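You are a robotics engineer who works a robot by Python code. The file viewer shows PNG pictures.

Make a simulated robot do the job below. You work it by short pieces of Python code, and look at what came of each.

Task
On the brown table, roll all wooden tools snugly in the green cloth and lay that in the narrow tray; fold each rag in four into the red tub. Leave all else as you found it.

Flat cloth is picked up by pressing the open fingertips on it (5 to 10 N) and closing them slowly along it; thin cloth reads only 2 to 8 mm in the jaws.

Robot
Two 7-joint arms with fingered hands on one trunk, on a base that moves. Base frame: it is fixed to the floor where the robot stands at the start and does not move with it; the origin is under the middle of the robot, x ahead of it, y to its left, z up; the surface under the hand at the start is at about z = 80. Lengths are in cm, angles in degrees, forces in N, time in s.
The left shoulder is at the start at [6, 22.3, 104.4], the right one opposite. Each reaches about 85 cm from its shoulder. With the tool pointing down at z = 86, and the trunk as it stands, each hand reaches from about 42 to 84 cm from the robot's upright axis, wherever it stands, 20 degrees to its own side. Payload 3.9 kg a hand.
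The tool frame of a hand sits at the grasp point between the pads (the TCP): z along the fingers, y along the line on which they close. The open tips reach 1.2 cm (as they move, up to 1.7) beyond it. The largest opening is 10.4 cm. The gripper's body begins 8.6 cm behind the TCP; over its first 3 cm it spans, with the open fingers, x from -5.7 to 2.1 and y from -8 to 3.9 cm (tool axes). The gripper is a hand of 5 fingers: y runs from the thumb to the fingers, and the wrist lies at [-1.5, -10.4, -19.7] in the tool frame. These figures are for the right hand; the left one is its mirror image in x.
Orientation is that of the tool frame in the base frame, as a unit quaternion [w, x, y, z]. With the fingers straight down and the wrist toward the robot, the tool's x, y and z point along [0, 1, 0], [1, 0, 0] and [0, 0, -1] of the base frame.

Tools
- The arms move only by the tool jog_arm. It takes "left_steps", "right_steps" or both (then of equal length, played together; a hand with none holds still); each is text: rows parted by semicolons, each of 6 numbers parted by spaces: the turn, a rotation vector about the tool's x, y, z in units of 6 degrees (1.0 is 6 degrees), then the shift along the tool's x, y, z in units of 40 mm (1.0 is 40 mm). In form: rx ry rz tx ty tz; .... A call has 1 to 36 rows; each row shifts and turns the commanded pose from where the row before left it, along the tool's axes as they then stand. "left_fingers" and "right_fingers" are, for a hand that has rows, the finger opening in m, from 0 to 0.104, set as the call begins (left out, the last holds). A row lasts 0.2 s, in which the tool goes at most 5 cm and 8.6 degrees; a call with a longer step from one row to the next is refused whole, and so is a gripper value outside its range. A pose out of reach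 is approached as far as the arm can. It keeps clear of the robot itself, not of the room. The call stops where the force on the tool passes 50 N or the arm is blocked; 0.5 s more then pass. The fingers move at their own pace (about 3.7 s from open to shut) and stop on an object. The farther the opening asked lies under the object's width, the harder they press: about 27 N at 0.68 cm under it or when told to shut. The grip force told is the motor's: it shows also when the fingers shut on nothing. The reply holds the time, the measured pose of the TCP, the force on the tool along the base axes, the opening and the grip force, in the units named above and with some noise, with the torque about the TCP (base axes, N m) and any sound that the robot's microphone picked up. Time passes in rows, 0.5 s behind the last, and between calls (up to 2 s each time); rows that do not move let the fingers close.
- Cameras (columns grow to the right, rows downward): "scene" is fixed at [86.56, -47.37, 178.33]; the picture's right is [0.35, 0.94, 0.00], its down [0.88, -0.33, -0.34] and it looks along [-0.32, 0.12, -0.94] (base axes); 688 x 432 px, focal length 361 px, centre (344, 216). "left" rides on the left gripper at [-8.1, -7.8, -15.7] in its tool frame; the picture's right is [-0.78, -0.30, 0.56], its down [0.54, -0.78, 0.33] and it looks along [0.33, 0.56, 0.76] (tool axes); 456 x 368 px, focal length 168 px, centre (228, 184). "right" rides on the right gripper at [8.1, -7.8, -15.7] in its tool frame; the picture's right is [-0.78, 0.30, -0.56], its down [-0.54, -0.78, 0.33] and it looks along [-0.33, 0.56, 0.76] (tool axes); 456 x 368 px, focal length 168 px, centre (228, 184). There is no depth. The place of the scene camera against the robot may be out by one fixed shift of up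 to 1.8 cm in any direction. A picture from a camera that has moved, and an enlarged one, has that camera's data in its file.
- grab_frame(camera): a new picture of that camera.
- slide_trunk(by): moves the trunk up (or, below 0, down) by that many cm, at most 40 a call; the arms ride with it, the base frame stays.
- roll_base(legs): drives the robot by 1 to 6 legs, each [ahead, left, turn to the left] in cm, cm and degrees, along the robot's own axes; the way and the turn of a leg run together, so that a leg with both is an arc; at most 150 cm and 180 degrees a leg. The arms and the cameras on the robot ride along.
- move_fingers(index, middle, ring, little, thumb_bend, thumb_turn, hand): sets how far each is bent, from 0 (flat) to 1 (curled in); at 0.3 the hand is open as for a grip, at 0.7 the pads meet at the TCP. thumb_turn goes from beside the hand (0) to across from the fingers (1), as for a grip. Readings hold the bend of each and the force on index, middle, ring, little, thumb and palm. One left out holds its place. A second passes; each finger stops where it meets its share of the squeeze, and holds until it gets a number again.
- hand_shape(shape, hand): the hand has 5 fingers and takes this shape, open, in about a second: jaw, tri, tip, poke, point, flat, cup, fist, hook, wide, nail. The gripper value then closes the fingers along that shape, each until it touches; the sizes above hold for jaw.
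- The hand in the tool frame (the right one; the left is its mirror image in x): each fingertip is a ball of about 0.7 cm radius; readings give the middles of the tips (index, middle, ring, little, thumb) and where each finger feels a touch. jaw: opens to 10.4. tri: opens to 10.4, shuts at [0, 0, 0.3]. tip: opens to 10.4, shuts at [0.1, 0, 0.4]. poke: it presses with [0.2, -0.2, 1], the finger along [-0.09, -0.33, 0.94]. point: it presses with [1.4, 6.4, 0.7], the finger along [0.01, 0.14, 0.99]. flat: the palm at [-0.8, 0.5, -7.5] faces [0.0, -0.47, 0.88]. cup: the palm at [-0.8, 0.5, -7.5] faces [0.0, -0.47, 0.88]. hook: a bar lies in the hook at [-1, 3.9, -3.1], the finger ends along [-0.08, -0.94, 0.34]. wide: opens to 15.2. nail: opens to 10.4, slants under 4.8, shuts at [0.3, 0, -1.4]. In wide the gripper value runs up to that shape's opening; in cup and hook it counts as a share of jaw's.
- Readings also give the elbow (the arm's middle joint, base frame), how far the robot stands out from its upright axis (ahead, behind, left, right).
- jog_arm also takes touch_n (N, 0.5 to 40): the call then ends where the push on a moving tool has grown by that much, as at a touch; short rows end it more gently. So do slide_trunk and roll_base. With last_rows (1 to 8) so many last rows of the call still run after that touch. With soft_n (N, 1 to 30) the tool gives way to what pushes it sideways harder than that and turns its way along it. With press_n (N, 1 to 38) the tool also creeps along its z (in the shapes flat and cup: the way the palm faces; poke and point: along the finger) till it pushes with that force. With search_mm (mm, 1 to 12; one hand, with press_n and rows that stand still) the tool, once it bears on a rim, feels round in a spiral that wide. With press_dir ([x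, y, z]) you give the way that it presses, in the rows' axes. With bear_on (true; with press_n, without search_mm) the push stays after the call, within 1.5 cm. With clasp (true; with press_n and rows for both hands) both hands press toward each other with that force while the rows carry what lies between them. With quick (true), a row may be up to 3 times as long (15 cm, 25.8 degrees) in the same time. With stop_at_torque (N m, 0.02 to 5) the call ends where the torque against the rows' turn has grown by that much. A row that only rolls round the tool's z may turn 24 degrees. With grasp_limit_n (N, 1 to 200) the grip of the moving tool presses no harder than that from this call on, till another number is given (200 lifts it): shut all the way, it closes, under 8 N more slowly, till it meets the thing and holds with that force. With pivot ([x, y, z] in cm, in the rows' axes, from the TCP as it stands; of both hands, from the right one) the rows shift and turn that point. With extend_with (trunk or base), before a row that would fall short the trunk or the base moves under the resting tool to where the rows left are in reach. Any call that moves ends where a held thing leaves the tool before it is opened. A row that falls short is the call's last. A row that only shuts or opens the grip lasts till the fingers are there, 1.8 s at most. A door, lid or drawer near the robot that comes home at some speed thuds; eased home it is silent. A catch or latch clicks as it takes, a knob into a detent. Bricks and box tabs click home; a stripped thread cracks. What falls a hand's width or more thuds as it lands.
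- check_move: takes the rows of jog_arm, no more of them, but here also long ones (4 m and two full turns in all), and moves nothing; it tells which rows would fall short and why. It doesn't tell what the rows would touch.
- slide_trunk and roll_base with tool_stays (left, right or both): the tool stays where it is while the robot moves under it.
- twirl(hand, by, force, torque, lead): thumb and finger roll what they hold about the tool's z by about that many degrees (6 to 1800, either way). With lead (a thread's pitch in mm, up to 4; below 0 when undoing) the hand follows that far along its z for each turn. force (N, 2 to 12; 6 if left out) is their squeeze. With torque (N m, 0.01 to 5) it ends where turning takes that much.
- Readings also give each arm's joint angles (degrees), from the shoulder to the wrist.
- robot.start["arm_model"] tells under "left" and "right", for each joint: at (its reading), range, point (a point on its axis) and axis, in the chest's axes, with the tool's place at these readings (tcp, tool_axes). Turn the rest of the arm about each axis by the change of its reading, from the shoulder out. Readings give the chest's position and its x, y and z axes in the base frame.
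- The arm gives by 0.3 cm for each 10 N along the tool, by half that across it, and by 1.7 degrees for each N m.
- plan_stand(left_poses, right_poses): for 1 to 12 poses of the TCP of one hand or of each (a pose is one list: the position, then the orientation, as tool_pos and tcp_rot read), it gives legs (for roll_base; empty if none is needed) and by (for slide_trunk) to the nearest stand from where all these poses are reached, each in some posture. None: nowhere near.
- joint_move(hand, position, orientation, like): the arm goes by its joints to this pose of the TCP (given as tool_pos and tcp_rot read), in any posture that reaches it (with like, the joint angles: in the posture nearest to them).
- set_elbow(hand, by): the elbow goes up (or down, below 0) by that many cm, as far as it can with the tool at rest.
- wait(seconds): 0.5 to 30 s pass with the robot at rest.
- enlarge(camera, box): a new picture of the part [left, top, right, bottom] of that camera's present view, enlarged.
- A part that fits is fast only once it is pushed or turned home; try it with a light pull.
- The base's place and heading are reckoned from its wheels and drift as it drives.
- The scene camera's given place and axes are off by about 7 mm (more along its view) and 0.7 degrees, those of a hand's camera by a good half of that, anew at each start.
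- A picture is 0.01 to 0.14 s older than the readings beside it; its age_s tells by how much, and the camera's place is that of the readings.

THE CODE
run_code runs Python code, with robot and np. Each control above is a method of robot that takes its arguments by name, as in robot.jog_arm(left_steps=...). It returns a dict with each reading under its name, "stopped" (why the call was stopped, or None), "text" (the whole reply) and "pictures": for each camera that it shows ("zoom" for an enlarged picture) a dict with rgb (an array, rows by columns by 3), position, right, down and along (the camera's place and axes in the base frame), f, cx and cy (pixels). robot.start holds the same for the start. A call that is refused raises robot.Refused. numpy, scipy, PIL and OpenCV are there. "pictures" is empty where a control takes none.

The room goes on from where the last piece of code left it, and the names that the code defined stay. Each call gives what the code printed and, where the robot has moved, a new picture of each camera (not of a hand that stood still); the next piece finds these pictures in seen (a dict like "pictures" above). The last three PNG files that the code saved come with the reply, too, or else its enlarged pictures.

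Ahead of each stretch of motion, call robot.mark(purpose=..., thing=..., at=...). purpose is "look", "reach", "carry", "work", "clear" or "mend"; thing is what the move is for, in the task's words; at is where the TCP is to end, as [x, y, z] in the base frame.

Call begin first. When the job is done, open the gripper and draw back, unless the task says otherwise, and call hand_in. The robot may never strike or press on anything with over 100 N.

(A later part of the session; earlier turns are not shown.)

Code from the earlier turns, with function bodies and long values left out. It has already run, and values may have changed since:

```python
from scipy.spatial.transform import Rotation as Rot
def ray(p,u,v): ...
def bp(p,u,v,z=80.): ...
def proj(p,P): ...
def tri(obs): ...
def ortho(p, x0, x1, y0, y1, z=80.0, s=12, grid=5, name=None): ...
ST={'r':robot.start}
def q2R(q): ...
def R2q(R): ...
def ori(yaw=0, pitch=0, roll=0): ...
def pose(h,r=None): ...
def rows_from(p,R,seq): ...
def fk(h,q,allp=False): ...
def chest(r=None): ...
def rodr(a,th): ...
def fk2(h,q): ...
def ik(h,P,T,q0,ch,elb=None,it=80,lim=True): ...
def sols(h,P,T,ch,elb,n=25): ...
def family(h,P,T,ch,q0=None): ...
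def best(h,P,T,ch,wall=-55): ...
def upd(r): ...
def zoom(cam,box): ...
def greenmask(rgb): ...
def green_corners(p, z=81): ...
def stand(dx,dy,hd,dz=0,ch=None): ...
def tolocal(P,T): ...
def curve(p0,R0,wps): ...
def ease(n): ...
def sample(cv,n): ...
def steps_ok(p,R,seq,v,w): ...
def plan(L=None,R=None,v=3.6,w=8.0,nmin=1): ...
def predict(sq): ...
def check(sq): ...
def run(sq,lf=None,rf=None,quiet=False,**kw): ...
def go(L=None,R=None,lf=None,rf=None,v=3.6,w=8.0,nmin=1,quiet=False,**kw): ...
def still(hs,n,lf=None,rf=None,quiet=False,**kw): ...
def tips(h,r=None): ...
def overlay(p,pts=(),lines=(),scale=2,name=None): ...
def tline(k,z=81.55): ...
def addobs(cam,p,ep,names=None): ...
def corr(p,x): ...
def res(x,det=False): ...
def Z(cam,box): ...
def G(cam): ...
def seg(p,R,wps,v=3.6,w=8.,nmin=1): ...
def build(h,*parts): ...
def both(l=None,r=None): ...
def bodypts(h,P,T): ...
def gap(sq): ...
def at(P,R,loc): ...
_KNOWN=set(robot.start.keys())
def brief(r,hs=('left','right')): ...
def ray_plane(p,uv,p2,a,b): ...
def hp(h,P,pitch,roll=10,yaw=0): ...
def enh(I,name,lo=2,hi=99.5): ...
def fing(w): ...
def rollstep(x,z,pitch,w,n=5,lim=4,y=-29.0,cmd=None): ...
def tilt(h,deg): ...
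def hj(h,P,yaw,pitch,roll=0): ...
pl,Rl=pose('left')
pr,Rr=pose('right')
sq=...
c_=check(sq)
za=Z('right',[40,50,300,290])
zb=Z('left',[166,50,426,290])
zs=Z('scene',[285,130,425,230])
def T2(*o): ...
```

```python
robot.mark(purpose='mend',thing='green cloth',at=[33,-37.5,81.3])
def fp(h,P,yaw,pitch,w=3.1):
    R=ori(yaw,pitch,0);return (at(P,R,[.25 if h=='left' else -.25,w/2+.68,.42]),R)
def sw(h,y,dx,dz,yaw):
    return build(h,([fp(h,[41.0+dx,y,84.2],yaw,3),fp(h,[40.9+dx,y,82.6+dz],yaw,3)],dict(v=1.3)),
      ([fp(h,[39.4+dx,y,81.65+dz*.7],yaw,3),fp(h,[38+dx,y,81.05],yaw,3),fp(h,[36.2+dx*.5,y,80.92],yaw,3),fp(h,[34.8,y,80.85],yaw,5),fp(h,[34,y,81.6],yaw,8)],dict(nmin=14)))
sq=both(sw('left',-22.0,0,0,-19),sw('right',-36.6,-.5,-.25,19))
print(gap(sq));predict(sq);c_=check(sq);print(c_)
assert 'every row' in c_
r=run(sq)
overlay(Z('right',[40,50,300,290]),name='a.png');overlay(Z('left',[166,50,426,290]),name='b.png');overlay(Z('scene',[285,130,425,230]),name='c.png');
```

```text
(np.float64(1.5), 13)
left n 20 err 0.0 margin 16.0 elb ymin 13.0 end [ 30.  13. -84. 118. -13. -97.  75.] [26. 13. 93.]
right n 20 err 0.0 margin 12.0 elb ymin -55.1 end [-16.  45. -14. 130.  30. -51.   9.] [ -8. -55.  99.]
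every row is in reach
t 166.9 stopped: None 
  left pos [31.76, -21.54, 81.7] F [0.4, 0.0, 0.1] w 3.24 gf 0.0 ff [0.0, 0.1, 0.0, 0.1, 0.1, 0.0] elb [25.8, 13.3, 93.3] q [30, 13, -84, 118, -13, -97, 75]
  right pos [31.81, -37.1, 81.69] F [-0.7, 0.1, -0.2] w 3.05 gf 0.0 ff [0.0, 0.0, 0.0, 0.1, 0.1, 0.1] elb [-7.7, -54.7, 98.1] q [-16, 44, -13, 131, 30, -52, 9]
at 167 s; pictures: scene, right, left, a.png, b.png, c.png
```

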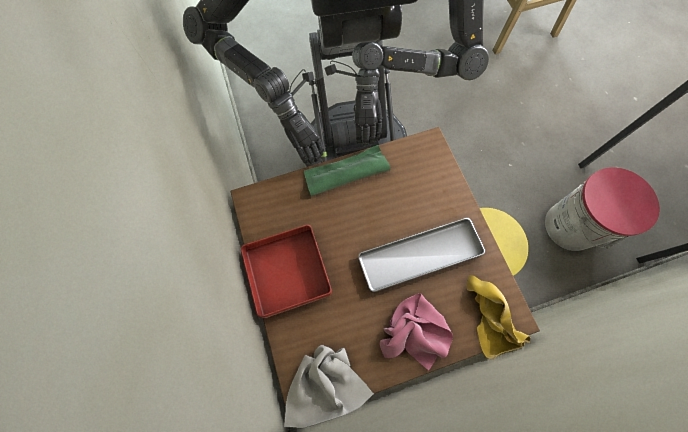

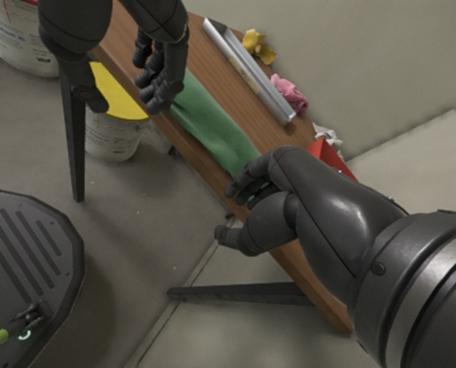

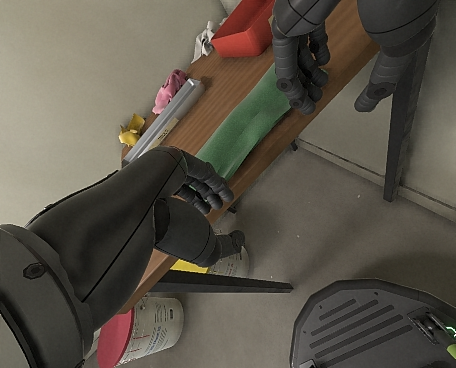

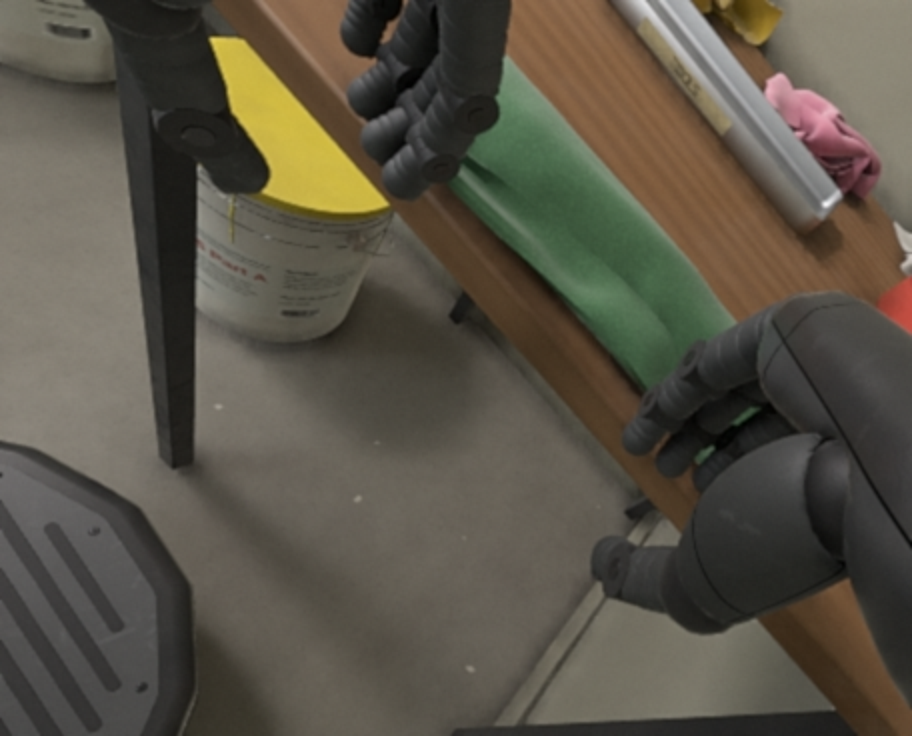

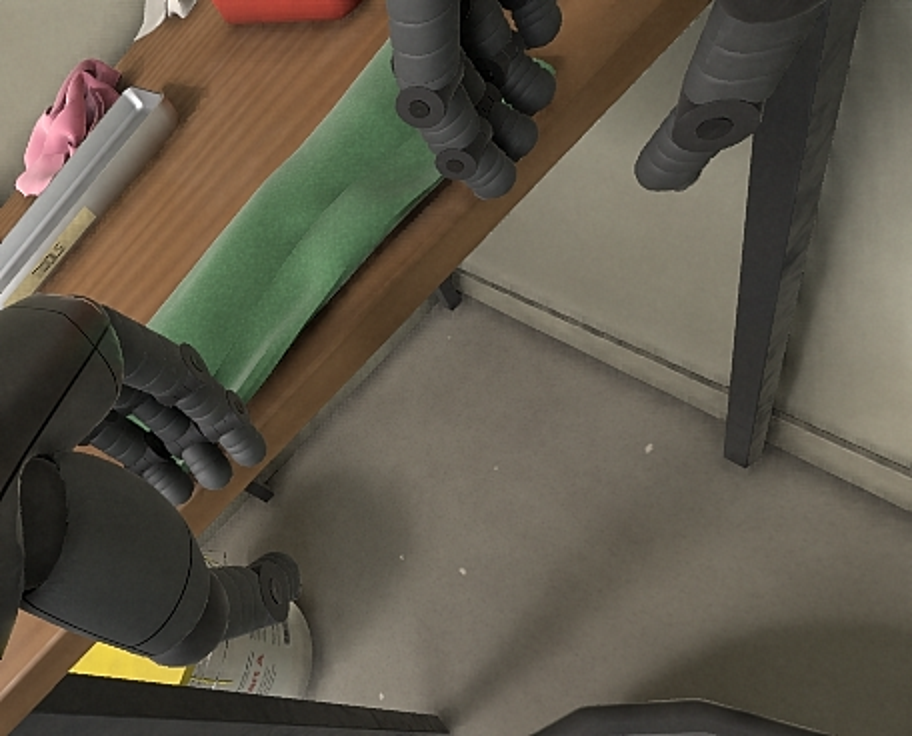

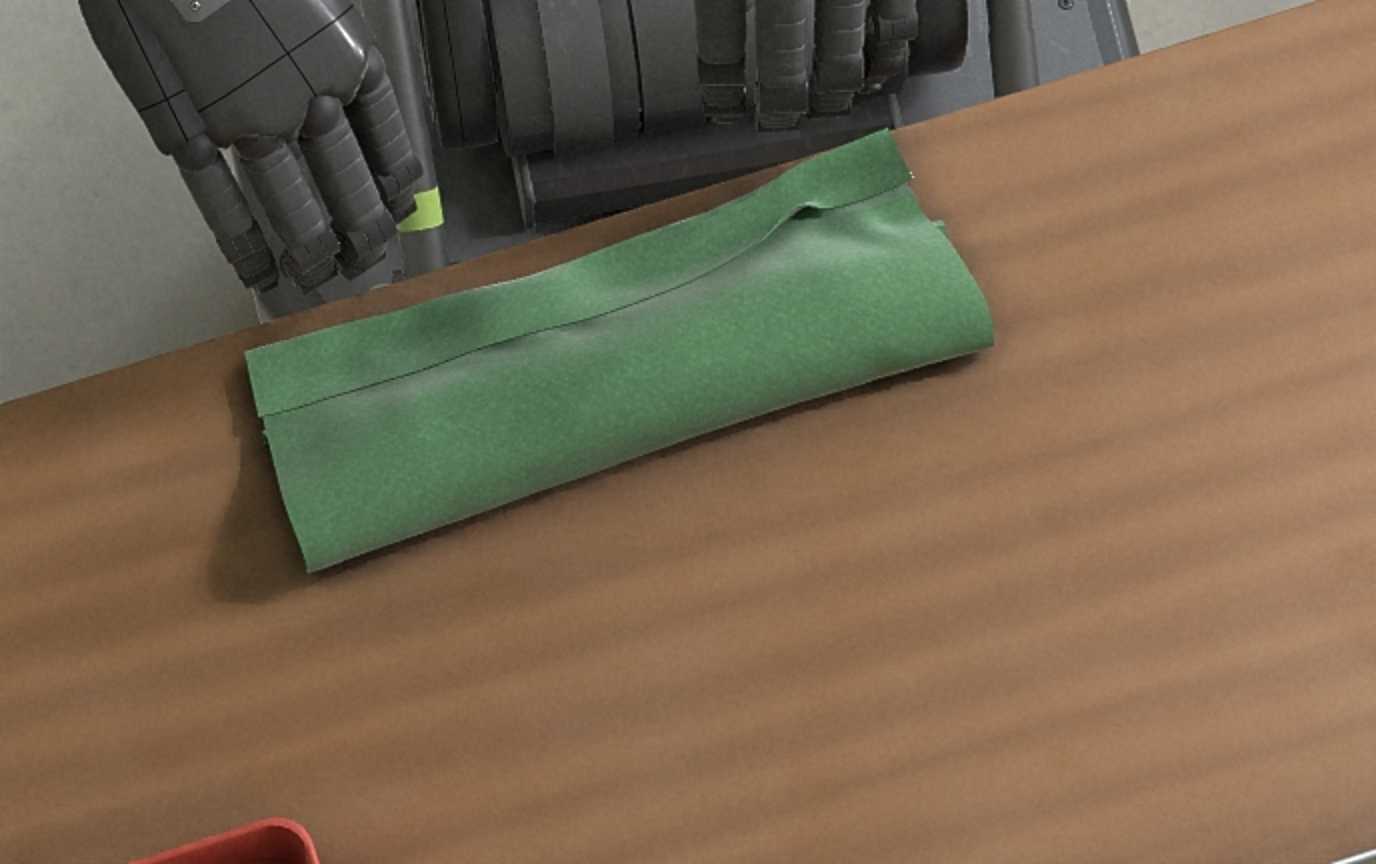

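```python
robot.mark(purpose='reach',thing='green cloth',at=[43,-30.2,81.3])
RL=ori(-1,-1,0)
sq=both(build('left',([([33,-21.8,85.5],None),([39,-25,87],ori(-8,0)),([43.0,-30.2,85.5],RL)],dict(nmin=14))),
        build('right',([([33,-38,86],None),([40,-47,90],ori(15,0)),([47,-51,92],ori(15,0))],dict(nmin=11))))
print(gap(sq));predict(sq);c_=check(sq);print(c_)
assert 'every row' in c_
r=run(sq,lf=5.5)
r=go(L=[([43.0,-30.2,81.4],RL)],v=1.0);print(tips('left').round(2).tolist())
overlay(Z('right',[20,20,250,220]),name='a.png');overlay(Z('left',[166,90,396,290]),name='b.png');overlay(Z('scene',[285,130,425,230]),name='c.png');
```

```text
(np.float64(2.4), 0)
left n 14 err 0.0 margin 9.0 elb ymin 0.5 end [  42.   -8.  -67.   86.   -1. -101.   74.] [29.  0. 98.]
right n 14 err 0.0 margin 10.0 elb ymin -59.7 end [ 28.  48. -17. 101.  58. -73.  -4.] [  9. -59. 102.]
every row is in reach
t 168.5 stopped: stopped in row 6 (right hand): the arm was blocked (forearm on something outside); the commanded pose is now the measured one {'the right forearm leant on something, up to 27 N': '', 'stops so far': 1, 'stopped in row 6 (right hand)': 'the arm was blocked (forearm on something outside); the commanded pose is now the measured one'}
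  left pos [33.66, -21.97, 85.88] F [0.2, 0.0, 0.0] w 5.43 gf 0.1 ff [0.0, 0.1, 0.0, 0.0, 0.0, 0.1] elb [27.3, 11.3, 94.2] q [34, 10, -79, 120, -8, -103, 72]
  right pos [35.24, -40.89, 87.87] F [-0.6, 0.4, -0.4] w 3.05 gf 0.1 ff [0.0, 0.0, 0.0, 0.0, 0.0, 0.0] elb [-2.6, -58.2, 100.3] q [-3, 51, -10, 131, 43, -64, 11]
t 172.0 stopped: None {'the right forearm leant on something, up to 10 N': '', 'stops so far': 1}
  left pos [43.01, -30.42, 82.36] F [-3.8, 3.6, 19.4] w 5.37 gf 0.0 ff [0.2, 0.0, 0.1, 0.0, 0.0, 0.0] elb [30.9, 1.4, 98.7] q [46, -6, -76, 83, 5, -96, 83]
[[46.27, -31.05, 81.96], [46.25, -29.37, 82.0], [46.55, -27.7, 82.34], [46.76, -26.2, 83.53], [39.55, -30.37, 82.02]]
at 173 s; pictures: scene, right, left, a.png, b.png, c.png
```

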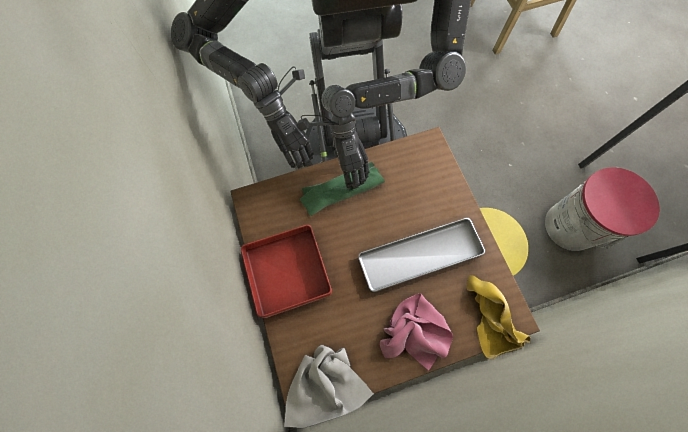

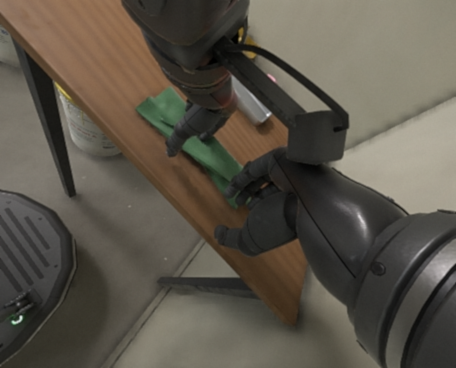

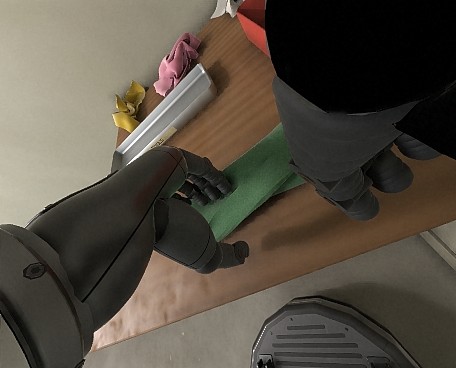

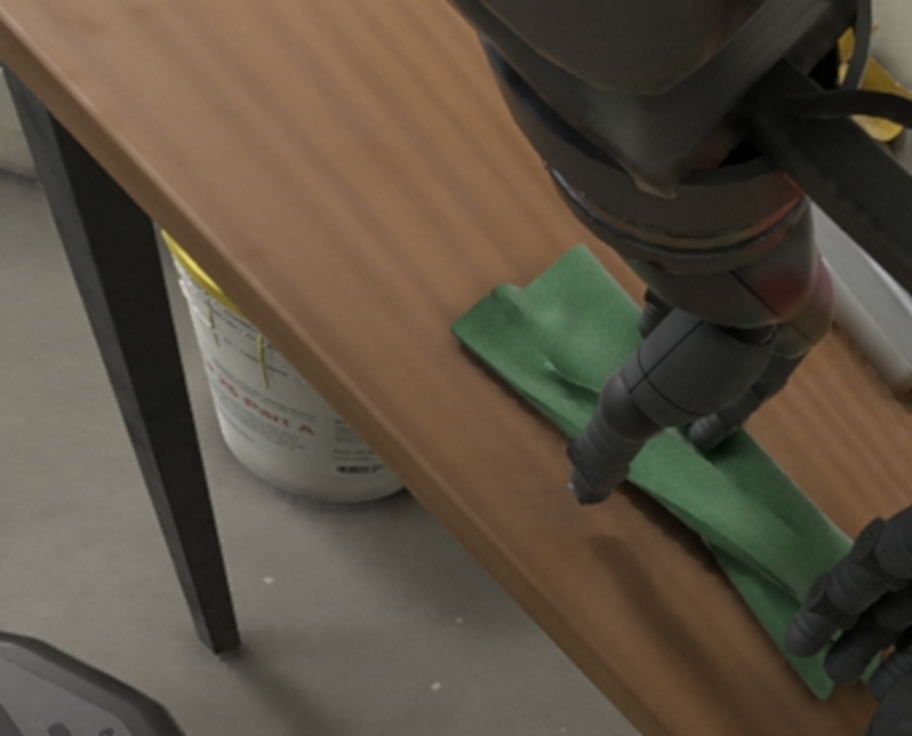

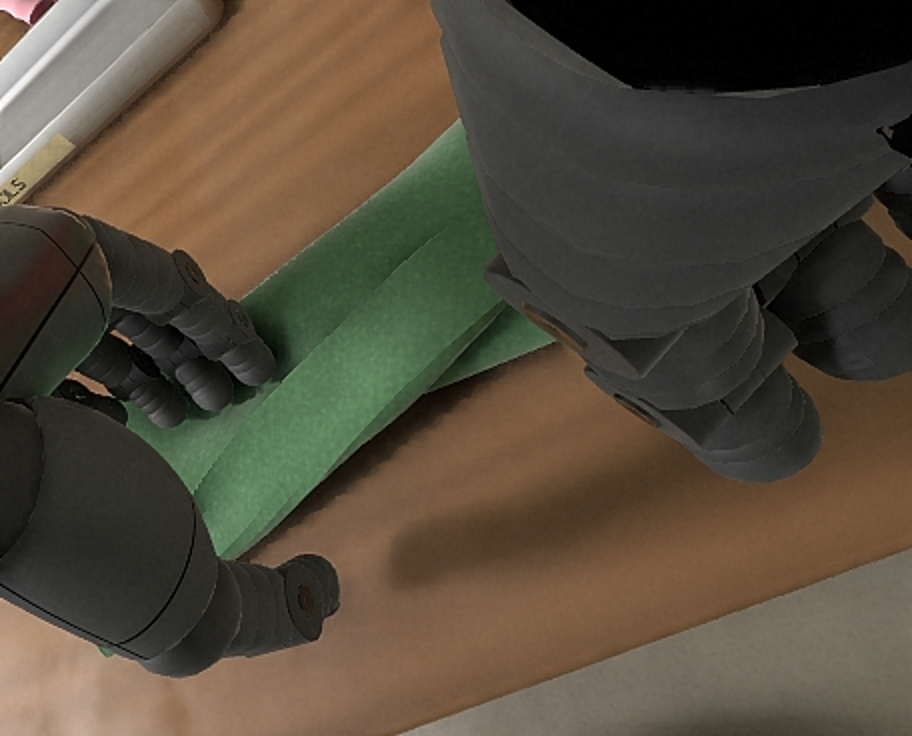

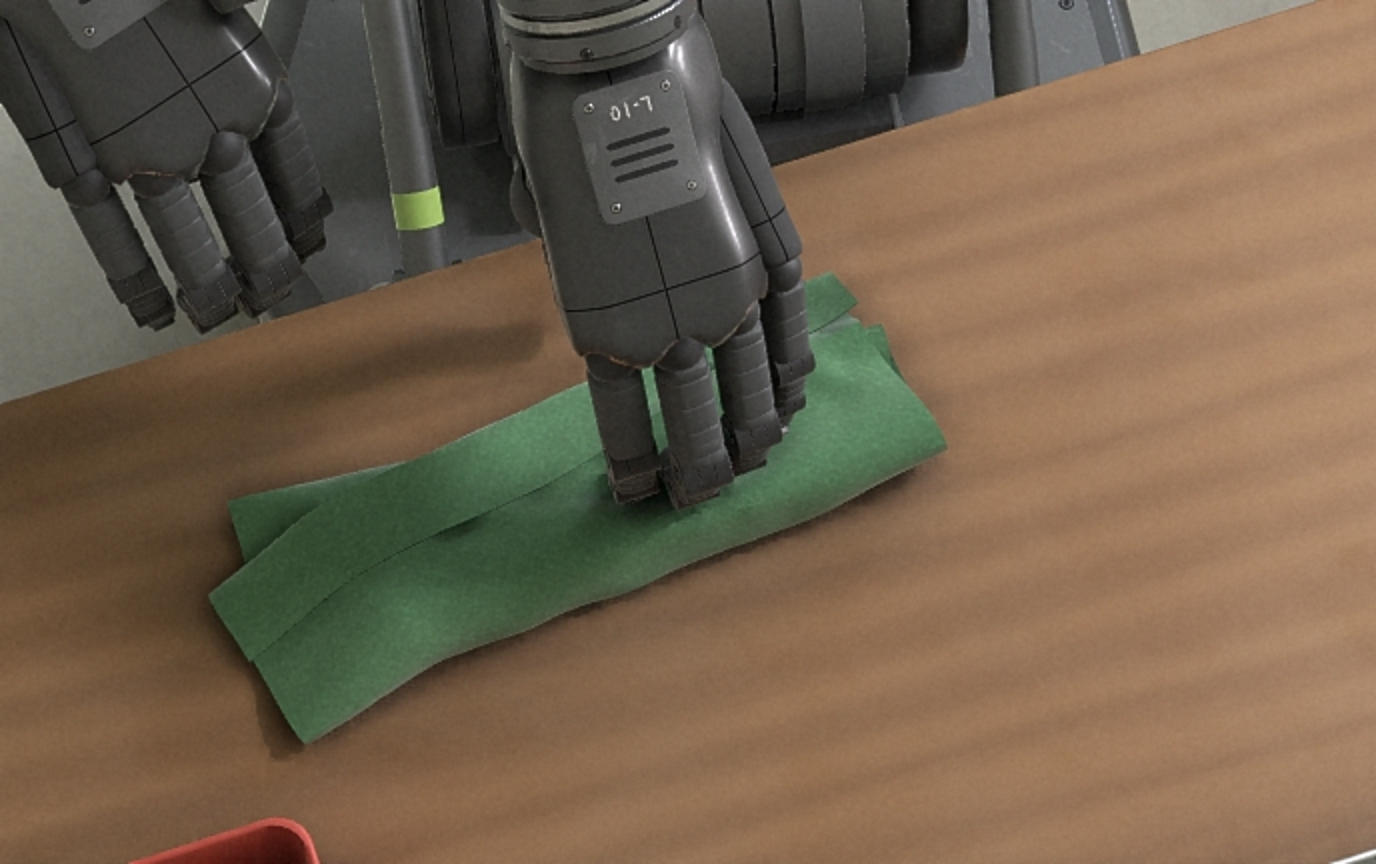

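```python
class Stop(Exception): pass
WALL=[-55.5]
def predict(sq,pr=True):
    worst=0
    for h,s in sq.items():
        q=np.array(ST['r'][h+'_joint angles']);ch=chest();o=[]
        for P,T in s:
            q,e,E,m=ik(h,P,T,q,ch,it=20);o.append((e,m,E[1],E[2]))
        o=np.array(o)
        if pr:print(h,'n',len(s),'err',o[:,0].max().round(2),'margin',o[:,1].min().round(0),'elb ymin',o[:,2].min().round(1),'end',q.round(0),E.round(0))
        if h=='right':worst=o[:,2].min()
    return worst
def run(sq,lf=None,rf=None,quiet=False,allow_stop=False,nocheck=False,**kw):
    n=len(next(iter(sq.values())));st={h:pose(h) for h in sq}
    if not nocheck:
        w=predict(sq,pr=False)
        if w<WALL[0] and w<ST['r']['right_elbow'][1]-.3: raise Stop('elbow would reach %.1f'%w)
        g=gap(sq)
        if g[0]<0: raise Stop('hands too close %s'%(g,))
        if 'extend_with' not in kw:
            c_=check(sq)
            if 'every row' not in c_: raise Stop(c_)
    for i in range(0,n,36):
        a={}
        for h,s in sq.items():
            a[h+'_steps']=rows_from(*(st[h] if i==0 else s[i-1]),s[i:i+36])
        if lf is not None and i==0:a['left_fingers']=lf/100
        if rf is not None and i==0:a['right_fingers']=rf/100
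        r=upd(robot.jog_arm(**a,**kw))
        if r['stopped']:break
    if not quiet or r['stopped']:brief(r,list(sq))
    if r['stopped'] and not (allow_stop or 'touch_n' in kw and 'as much as was asked' in r['stopped']): raise Stop(r['stopped'])
    return r
def brief(r,hs=('left','right')):
    ex={k:v for k,v in r.items() if k not in _KNOWN and 'allow a turn' not in k and 'mean force' not in k and '_touch' not in k and k!='stops so far'}
    print('t',r.get('t'),'stopped:',r.get('stopped'),ex if ex else '')
    for h in hs:
        if h+'_tool_pos' in r:
            print(' ',h,'pos',r[h+'_tool_pos'],'F',r[h+'_force'],'w',r[h+'_gripper_width'],'gf',r[h+'_gripper_force'],'ff',r[h+'_finger forces'],'elb',r[h+'_elbow'],'q',[round(x) for x in r[h+'_joint angles']])
robot.mark(purpose='mend',thing='green cloth',at=[44,-25,89])
r=upd(robot.set_elbow(hand='right',by=-7));brief(r)
sq=both(build('left',([([43.2,-30.2,85],None),([45,-22,90],ori(-30,0))],dict(v=2.2))),None);print(gap(sq));predict(sq)
r=run(sq,nocheck=True)
overlay(Z('right',[60,50,300,270]),name='a.png');overlay(Z('left',[166,50,396,250]),name='b.png');overlay(Z('scene',[285,140,405,230]),name='c.png');
```

```text
t 173.6 stopped: None {'the right forearm leant on something, up to 6 N': ''}
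  left pos [43.05, -30.47, 82.35] F [-2.8, 2.2, 18.3] w 5.56 gf 0.1 ff [0.0, 0.0, 0.0, 0.0, 0.0, 0.0] elb [30.9, 1.4, 98.79] q [46, -6, -76, 83, 5, -96, 83]
  right pos [35.19, -40.95, 87.89] F [-0.3, 0.3, -0.4] w 3.05 gf 0.0 ff [0.0, 0.0, 0.0, 0.1, 0.0, 0.1] elb [-2.6, -50.3, 93.6] q [-5, 32, 2, 130, 41, -77, -5]
(np.float64(-0.6), 0)
left n 8 err 0.0 margin 16.0 elb ymin 1.3 end [ 52.  17. -69. 109.  24. -87.  56.] [ 35.  14. 102.]
t 175.8 stopped: None 
  left pos [45.21, -21.93, 88.99] F [0.2, 0.1, 0.1] w 5.54 gf 0.1 ff [0.1, 0.0, 0.0, 0.0, 0.0, 0.0] elb [36.5, 14.5, 103.7] q [56, 19, -75, 108, 28, -84, 60]
at 176 s; pictures: scene, left, a.png, b.png, c.png
```

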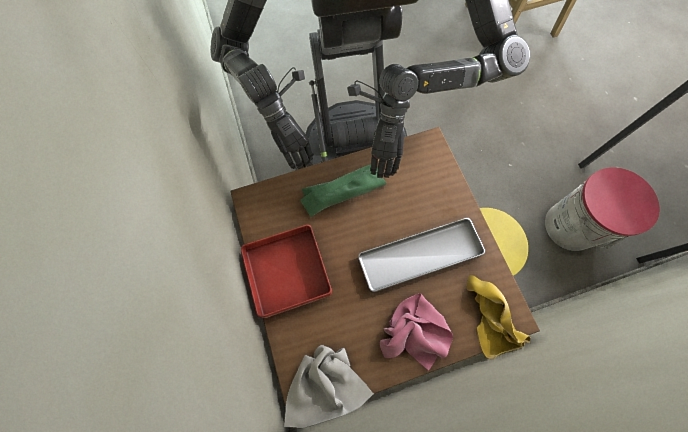

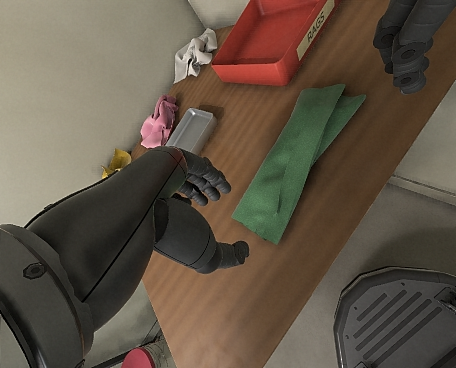

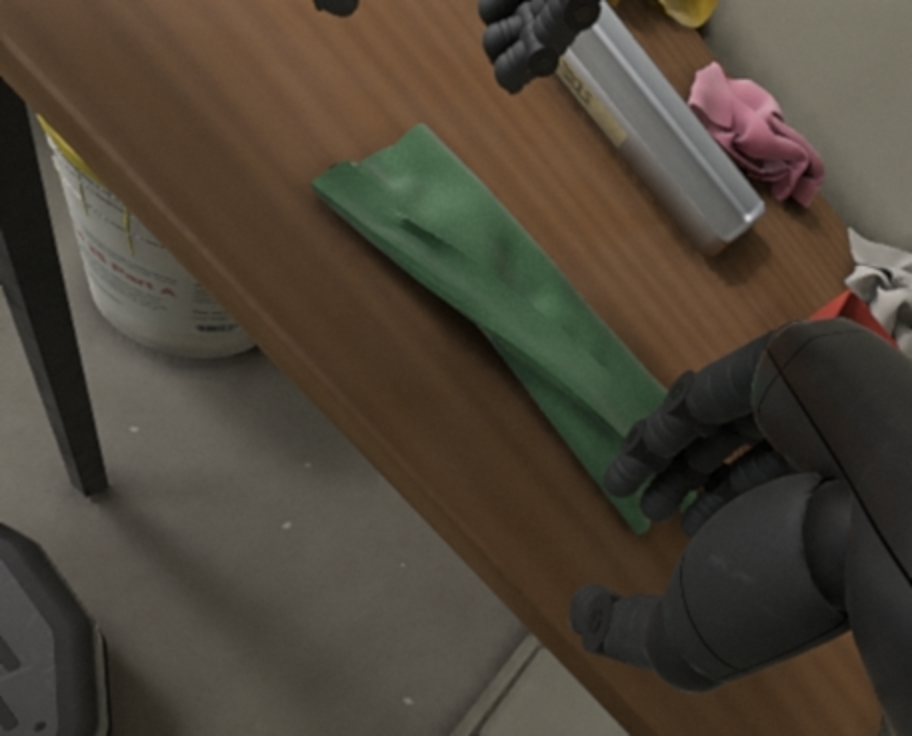

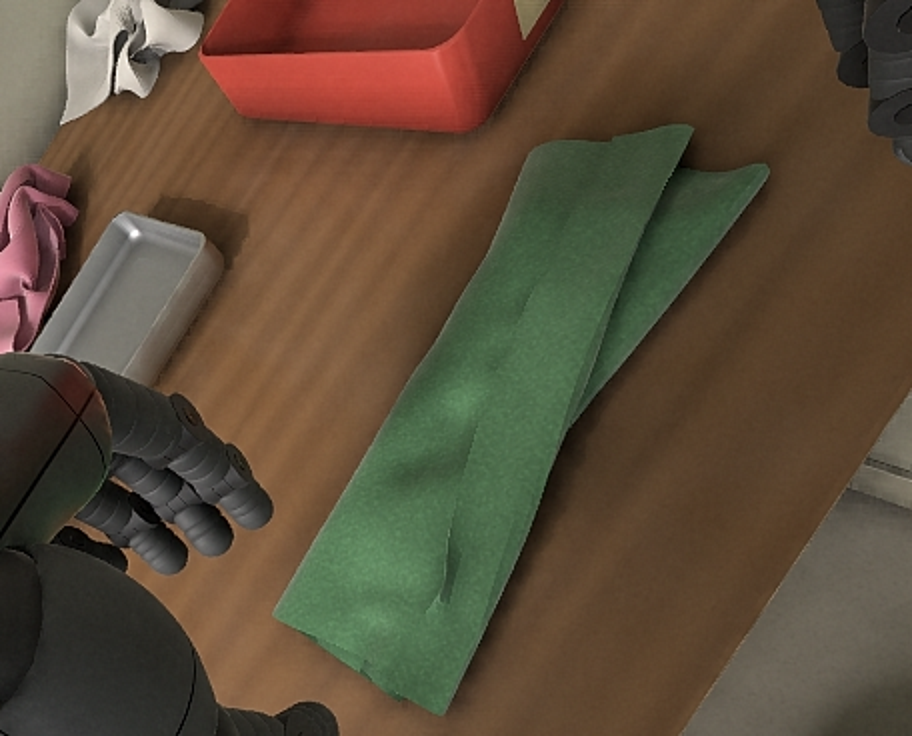

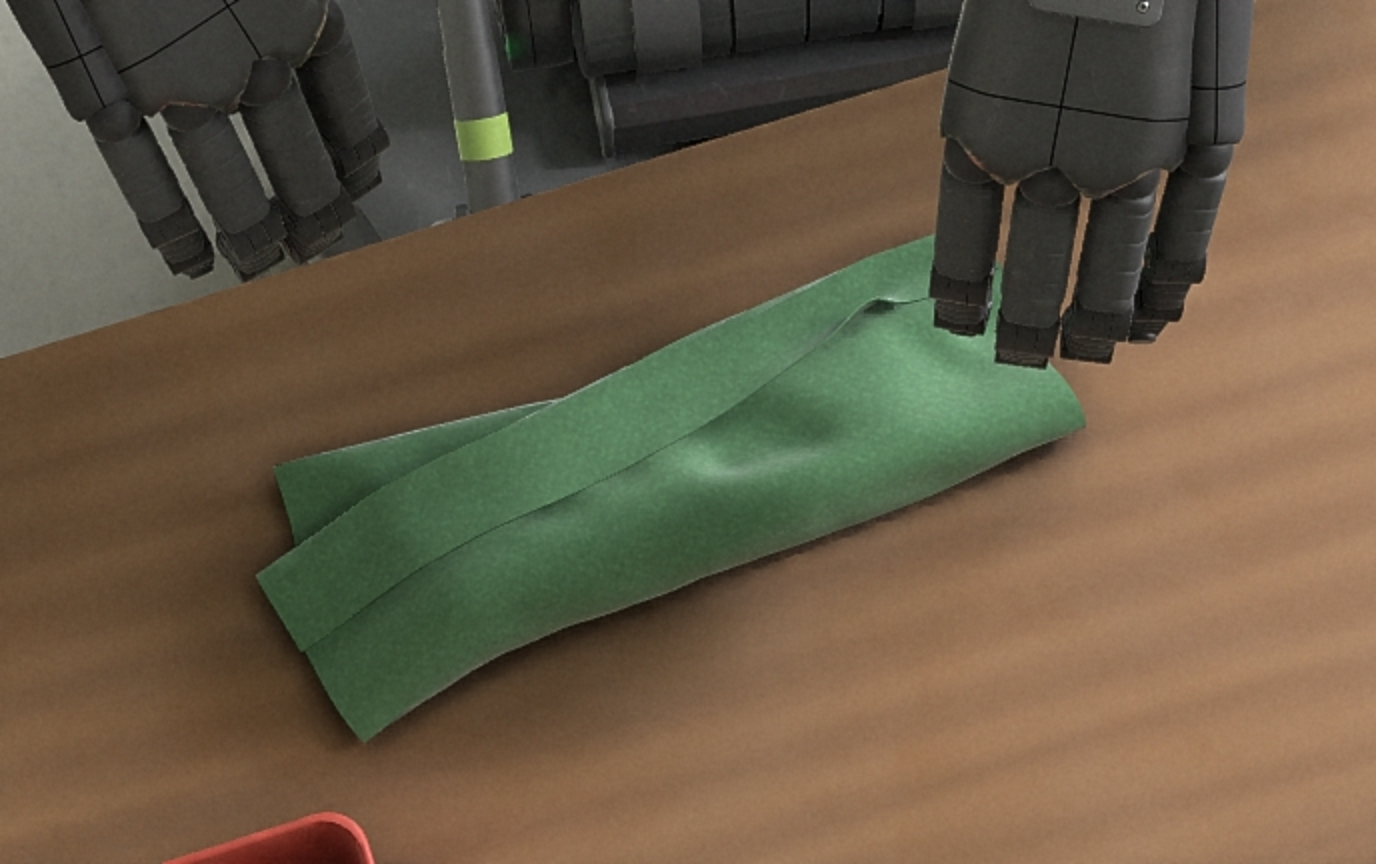

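```python
zb=Z('left',[166,50,396,250]);zs=Z('scene',[285,140,405,230]);za=Z('right',[60,50,300,270])
print('outer R fold',T2((zs,257,576),(zb,692,127)));print('inner R',T2((zs,274,466),(zb,768,167),(za,642,533)));print('front R',T2((zs,364,742),(zb,530,150)))
print('outer L fold',T2((za,313,185),(zb,445,715)));print('front L',T2((zs,1085,427),(zb,274,613),(za,423,124)))
print('cross',T2((zs,560,400),(zb,568,430),(za,480,326)))
ortho(zs,36,56,-48,-16,z=81,s=28,name='c.png',grid=2);ortho(Z('left',[220,70,380,250]),36,56,-48,-16,z=81,s=28,name='b.png',grid=2);overlay(Z('right',[115,80,245,215]),name='a.png');
```

```text
outer R fold ([45.3, -45.56, 81.15], [0.01, 0.01])
inner R ([42.03, -44.03, 81.1], [0.06, 0.08, 0.09])
front R ([51.35, -44.23, 81.01], [0.02, 0.02])
outer L fold ([41.68, -21.42, 81.06], [0.05, 0.05])
front L ([49.55, -20.5, 81.85], [0.1, 0.06, 0.15])
cross ([42.97, -32.89, 81.4], [2.22, 0.37, 1.92])
at 176 s; pictures: c.png, b.png, a.png
```

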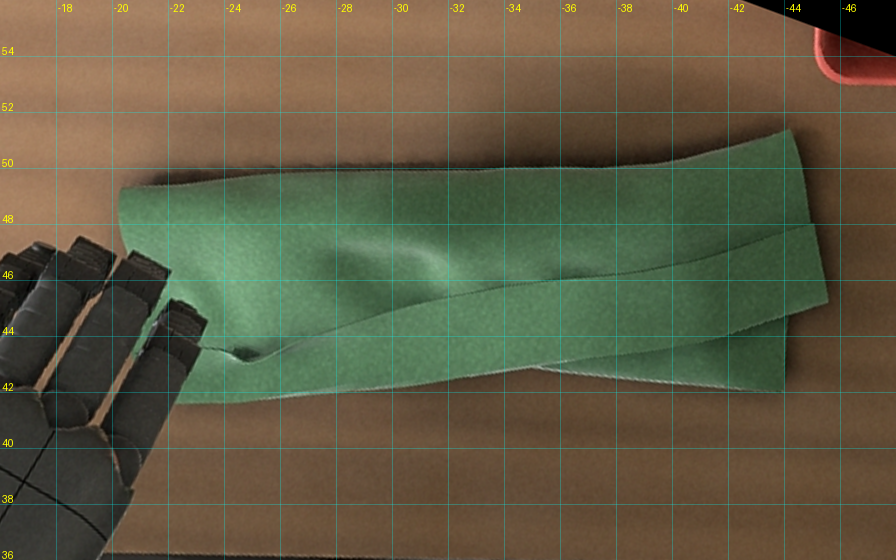

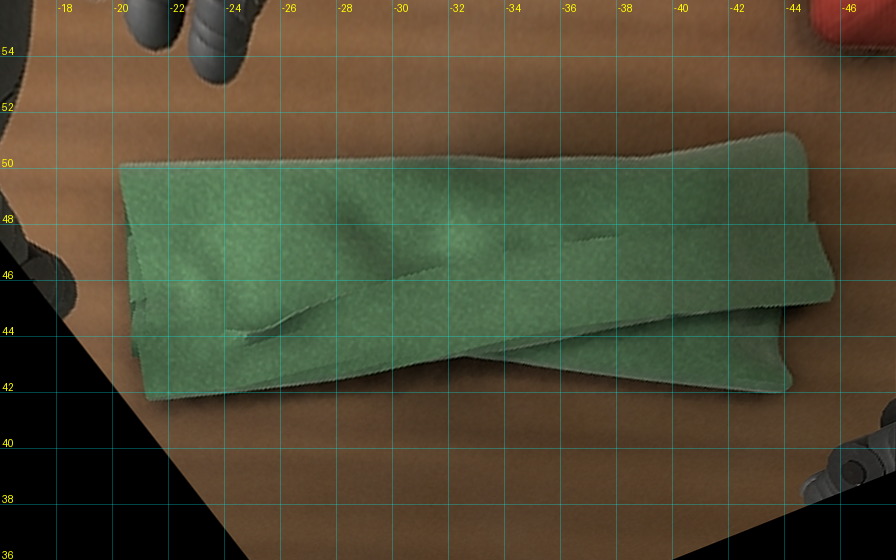

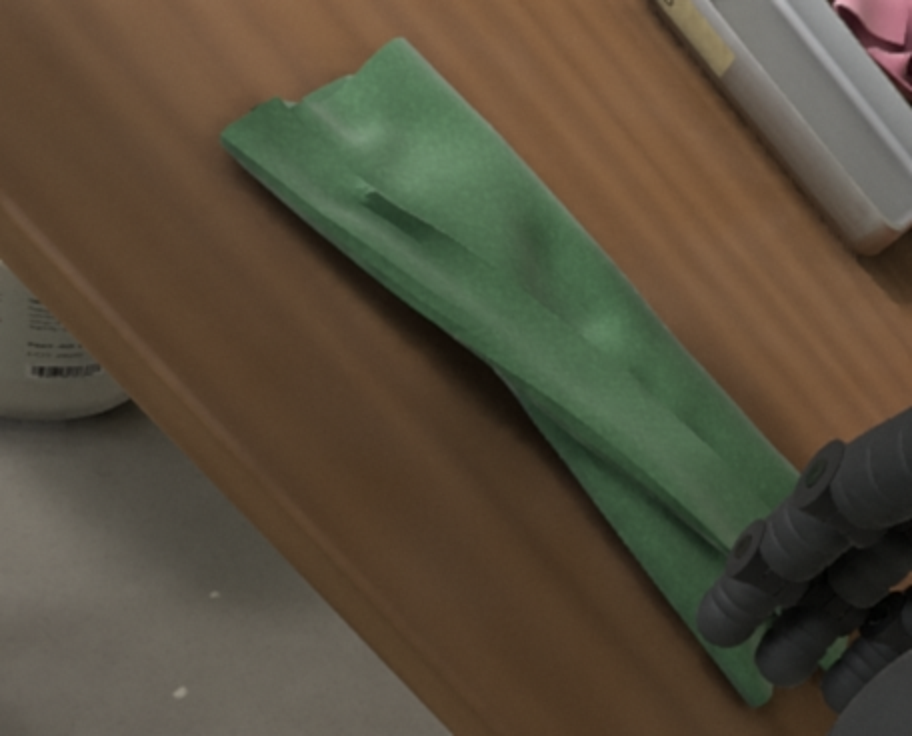

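```python
robot.mark(purpose='mend',thing='green cloth',at=[44.5,-26,83])
def th(h,P,yaw,pitch,w):
    R=Rot.from_euler('y',-pitch,degrees=True).as_matrix()@ori(yaw,0,0);return (at(P,R,[0,-(w/2+.75),.3]),R)
sq=both(build('left',([th('left',[39.6,-24.6,84.5],-24,22,3.6),th('left',[39.9,-25.0,81.0],-22,28,3.6)],dict(v=1.6)),
   ([th('left',[42.3,-25.3,80.95],-22,28,3.6),th('left',[42.6,-25.3,81.6],-22,28,3.6),th('left',[42.9,-25.3,82.2],-22,28,3.6)],dict(v=.7))),
   build('right',([([37,-43,88],ori(15,5))],dict(v=1))))
print(gap(sq));predict(sq)
r=run(sq,lf=3.6,rf=3.6);print(tips('left').round(2).tolist())
overlay(Z('right',[60,50,260,230]),name='a.png');overlay(Z('left',[176,110,356,280]),name='b.png');overlay(Z('scene',[285,140,405,230]),name='c.png');
```

```text
(np.float64(5.1), 5)
left n 19 err 0.0 margin 22.0 elb ymin 8.5 end [ 49.   7. -95.  99. -16. -88.  81.] [33.  9. 99.]
right n 19 err 0.0 margin 14.0 elb ymin -50.8 end [ -3.  32.   3. 127.  42. -77.  -5.] [ -1. -51.  94.]
t 180.4 stopped: None 
  left pos [44.87, -26.28, 83.54] F [0.3, -0.5, -0.3] w 3.51 gf 0.1 ff [0.0, 0.0, 0.0, 0.0, 0.0, 0.1] elb [33.3, 8.81, 99.4] q [49, 8, -94, 99, -16, -88, 81]
  right pos [36.98, -42.95, 88.05] F [-0.7, 0.4, -0.1] w 3.32 gf 0.0 ff [0.1, 0.0, 0.1, 0.0, 0.0, 0.0] elb [-1.4, -50.9, 93.8] q [-2, 32, 2, 127, 41, -77, -5]
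[[46.84, -27.71, 84.16], [47.45, -26.19, 84.47], [47.83, -24.83, 85.09], [48.04, -23.18, 86.54], [42.87, -25.3, 82.17]]
at 180 s; pictures: scene, right, left, a.png, b.png, c.png
```

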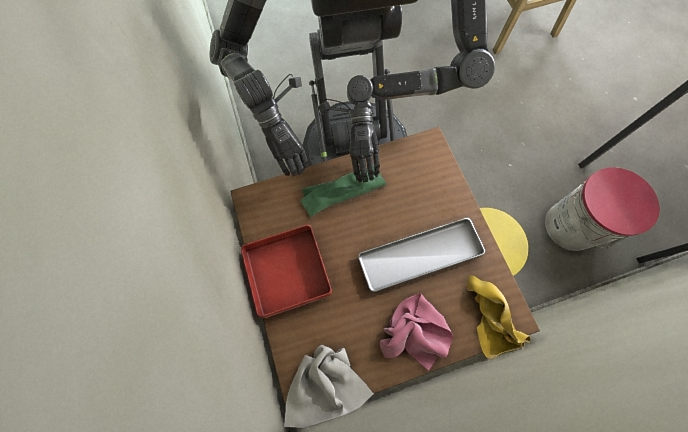

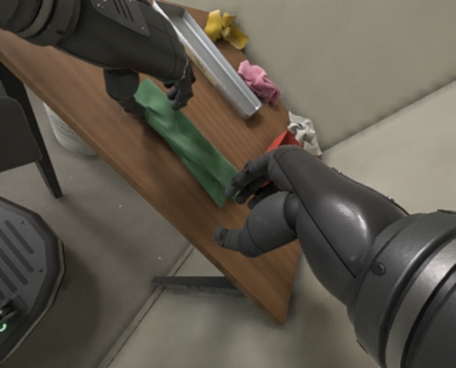

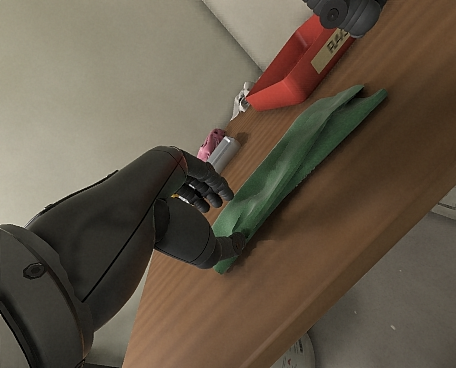

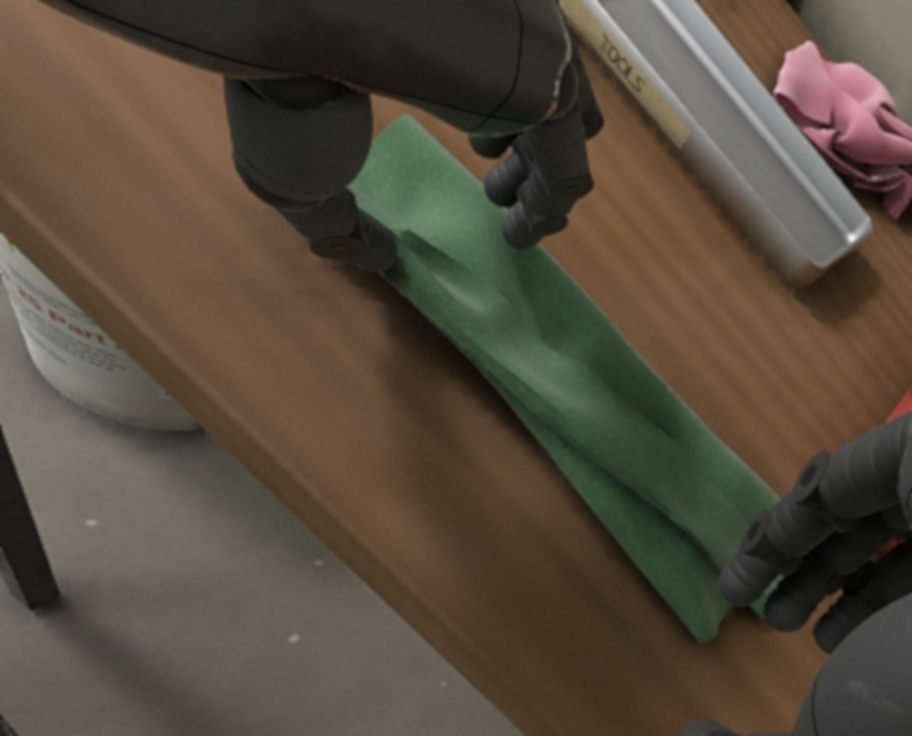

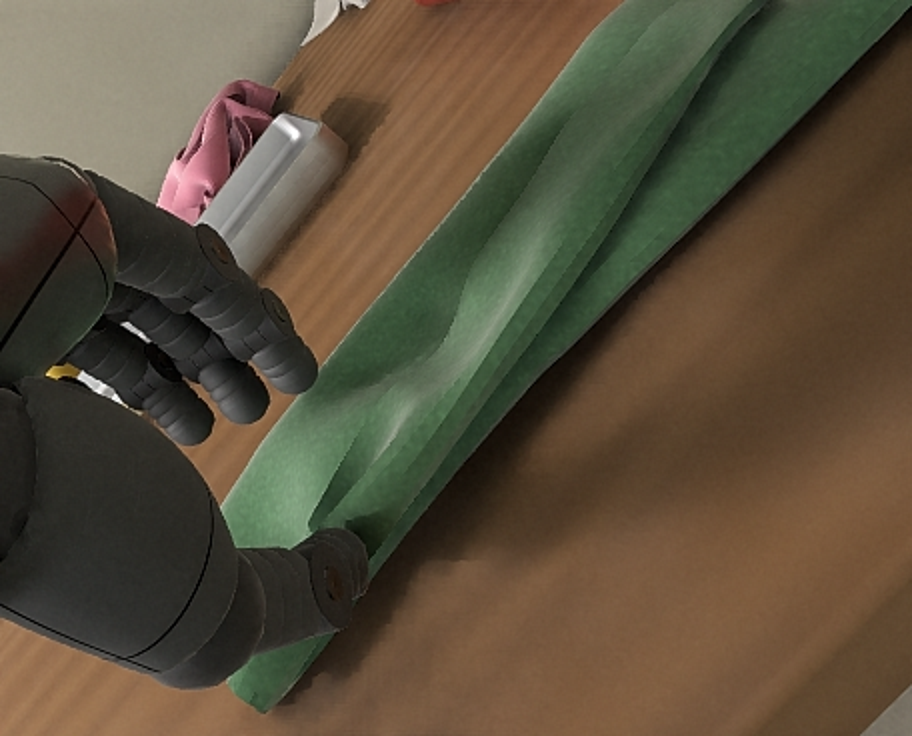

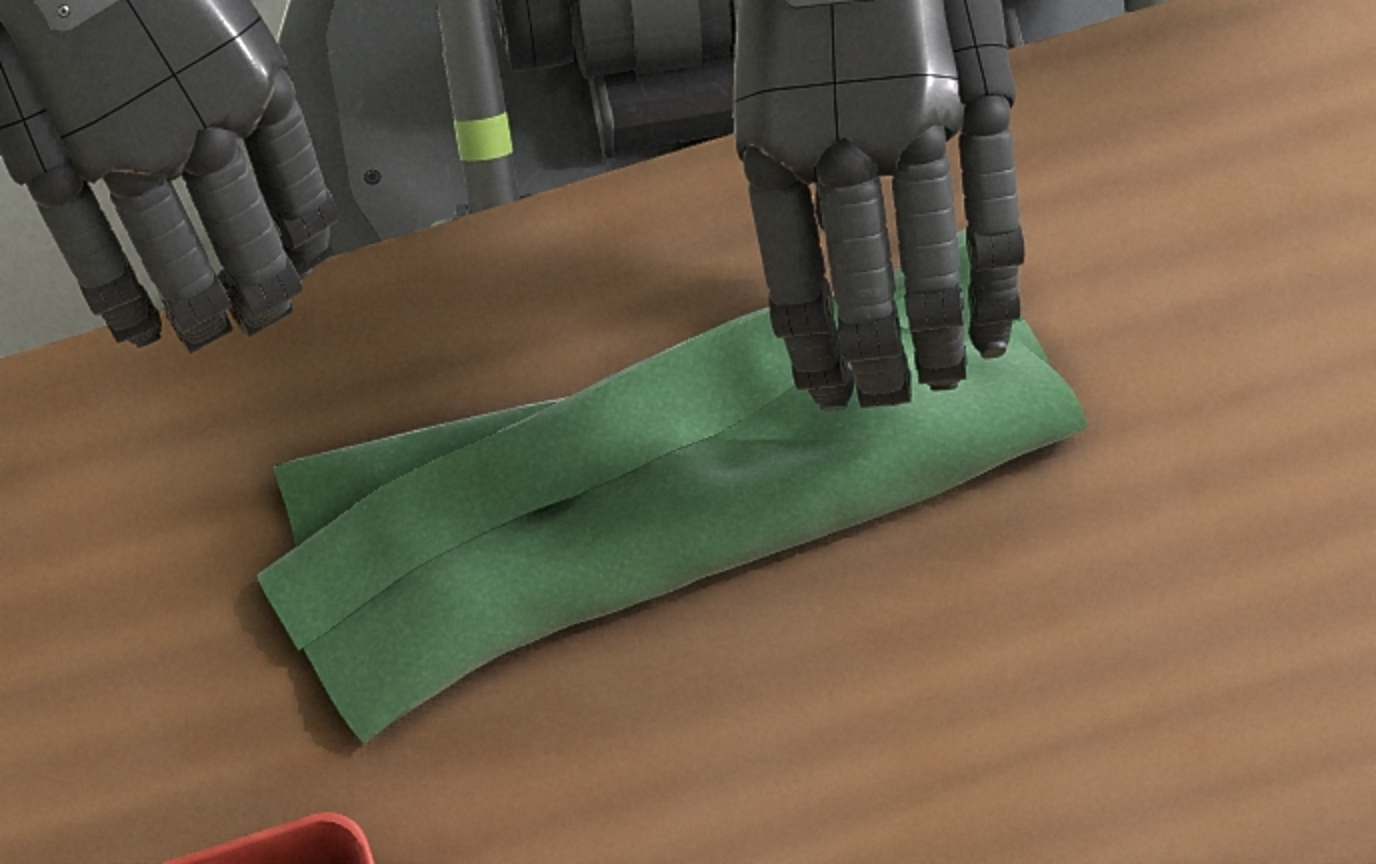

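```python
zb=Z('left',[176,110,356,280]);zs=Z('scene',[285,140,405,230]);za=Z('right',[110,80,240,210])
def curve_tri(p,uvs,p2,poly):
    out=[]
    for uv in uvs:
        o,d=ray(p,uv[0]/2,uv[1]/2);zz=np.arange(79.5,95,.02);P=o+d*((zz-o[2])/d[2])[:,None];q=proj(p2,P)*2
        pl=np.array(poly,float);t=np.linspace(0,1,60)[:,None];S=np.vstack([pl[i]*(1-t)+pl[i+1]*t for i in range(len(pl)-1)])
        D=np.linalg.norm(q[:,None]-S[None],axis=2).min(1);i=D.argmin();out.append((P[i].round(2).tolist(),round(D[i],1)))
    return out
print('hem',curve_tri(zs,[(790,390),(720,432),(620,475),(520,520),(400,578)],zb,[(312,525),(365,425),(440,340),(462,285),(495,225),(560,125),(640,40)]))
print('fold',curve_tri(zs,[(740,318),(650,356),(560,400),(450,452),(380,490)],zb,[(270,712),(375,560),(430,490),(540,335),(600,250),(680,120),(750,15)]))
overlay(za,[(t,.7) for t in tips('left')],name='a.png');
```

```text
hem [([45.54, -28.6, 82.22], np.float64(0.7)), ([45.99, -31.02, 81.92], np.float64(0.5)), ([46.51, -34.41, 82.48], np.float64(0.9)), ([46.89, -37.7, 82.56], np.float64(0.7)), ([47.22, -41.61, 82.08], np.float64(49.4))]
fold [([42.55, -29.08, 81.76], np.float64(1.2)), ([42.84, -32.12, 81.84], np.float64(0.9)), ([43.29, -35.18, 81.84], np.float64(0.3)), ([43.84, -38.89, 82.02], np.float64(0.7)), ([44.27, -41.26, 81.96], np.float64(11.0))]
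at 180 s; pictures: a.png
```

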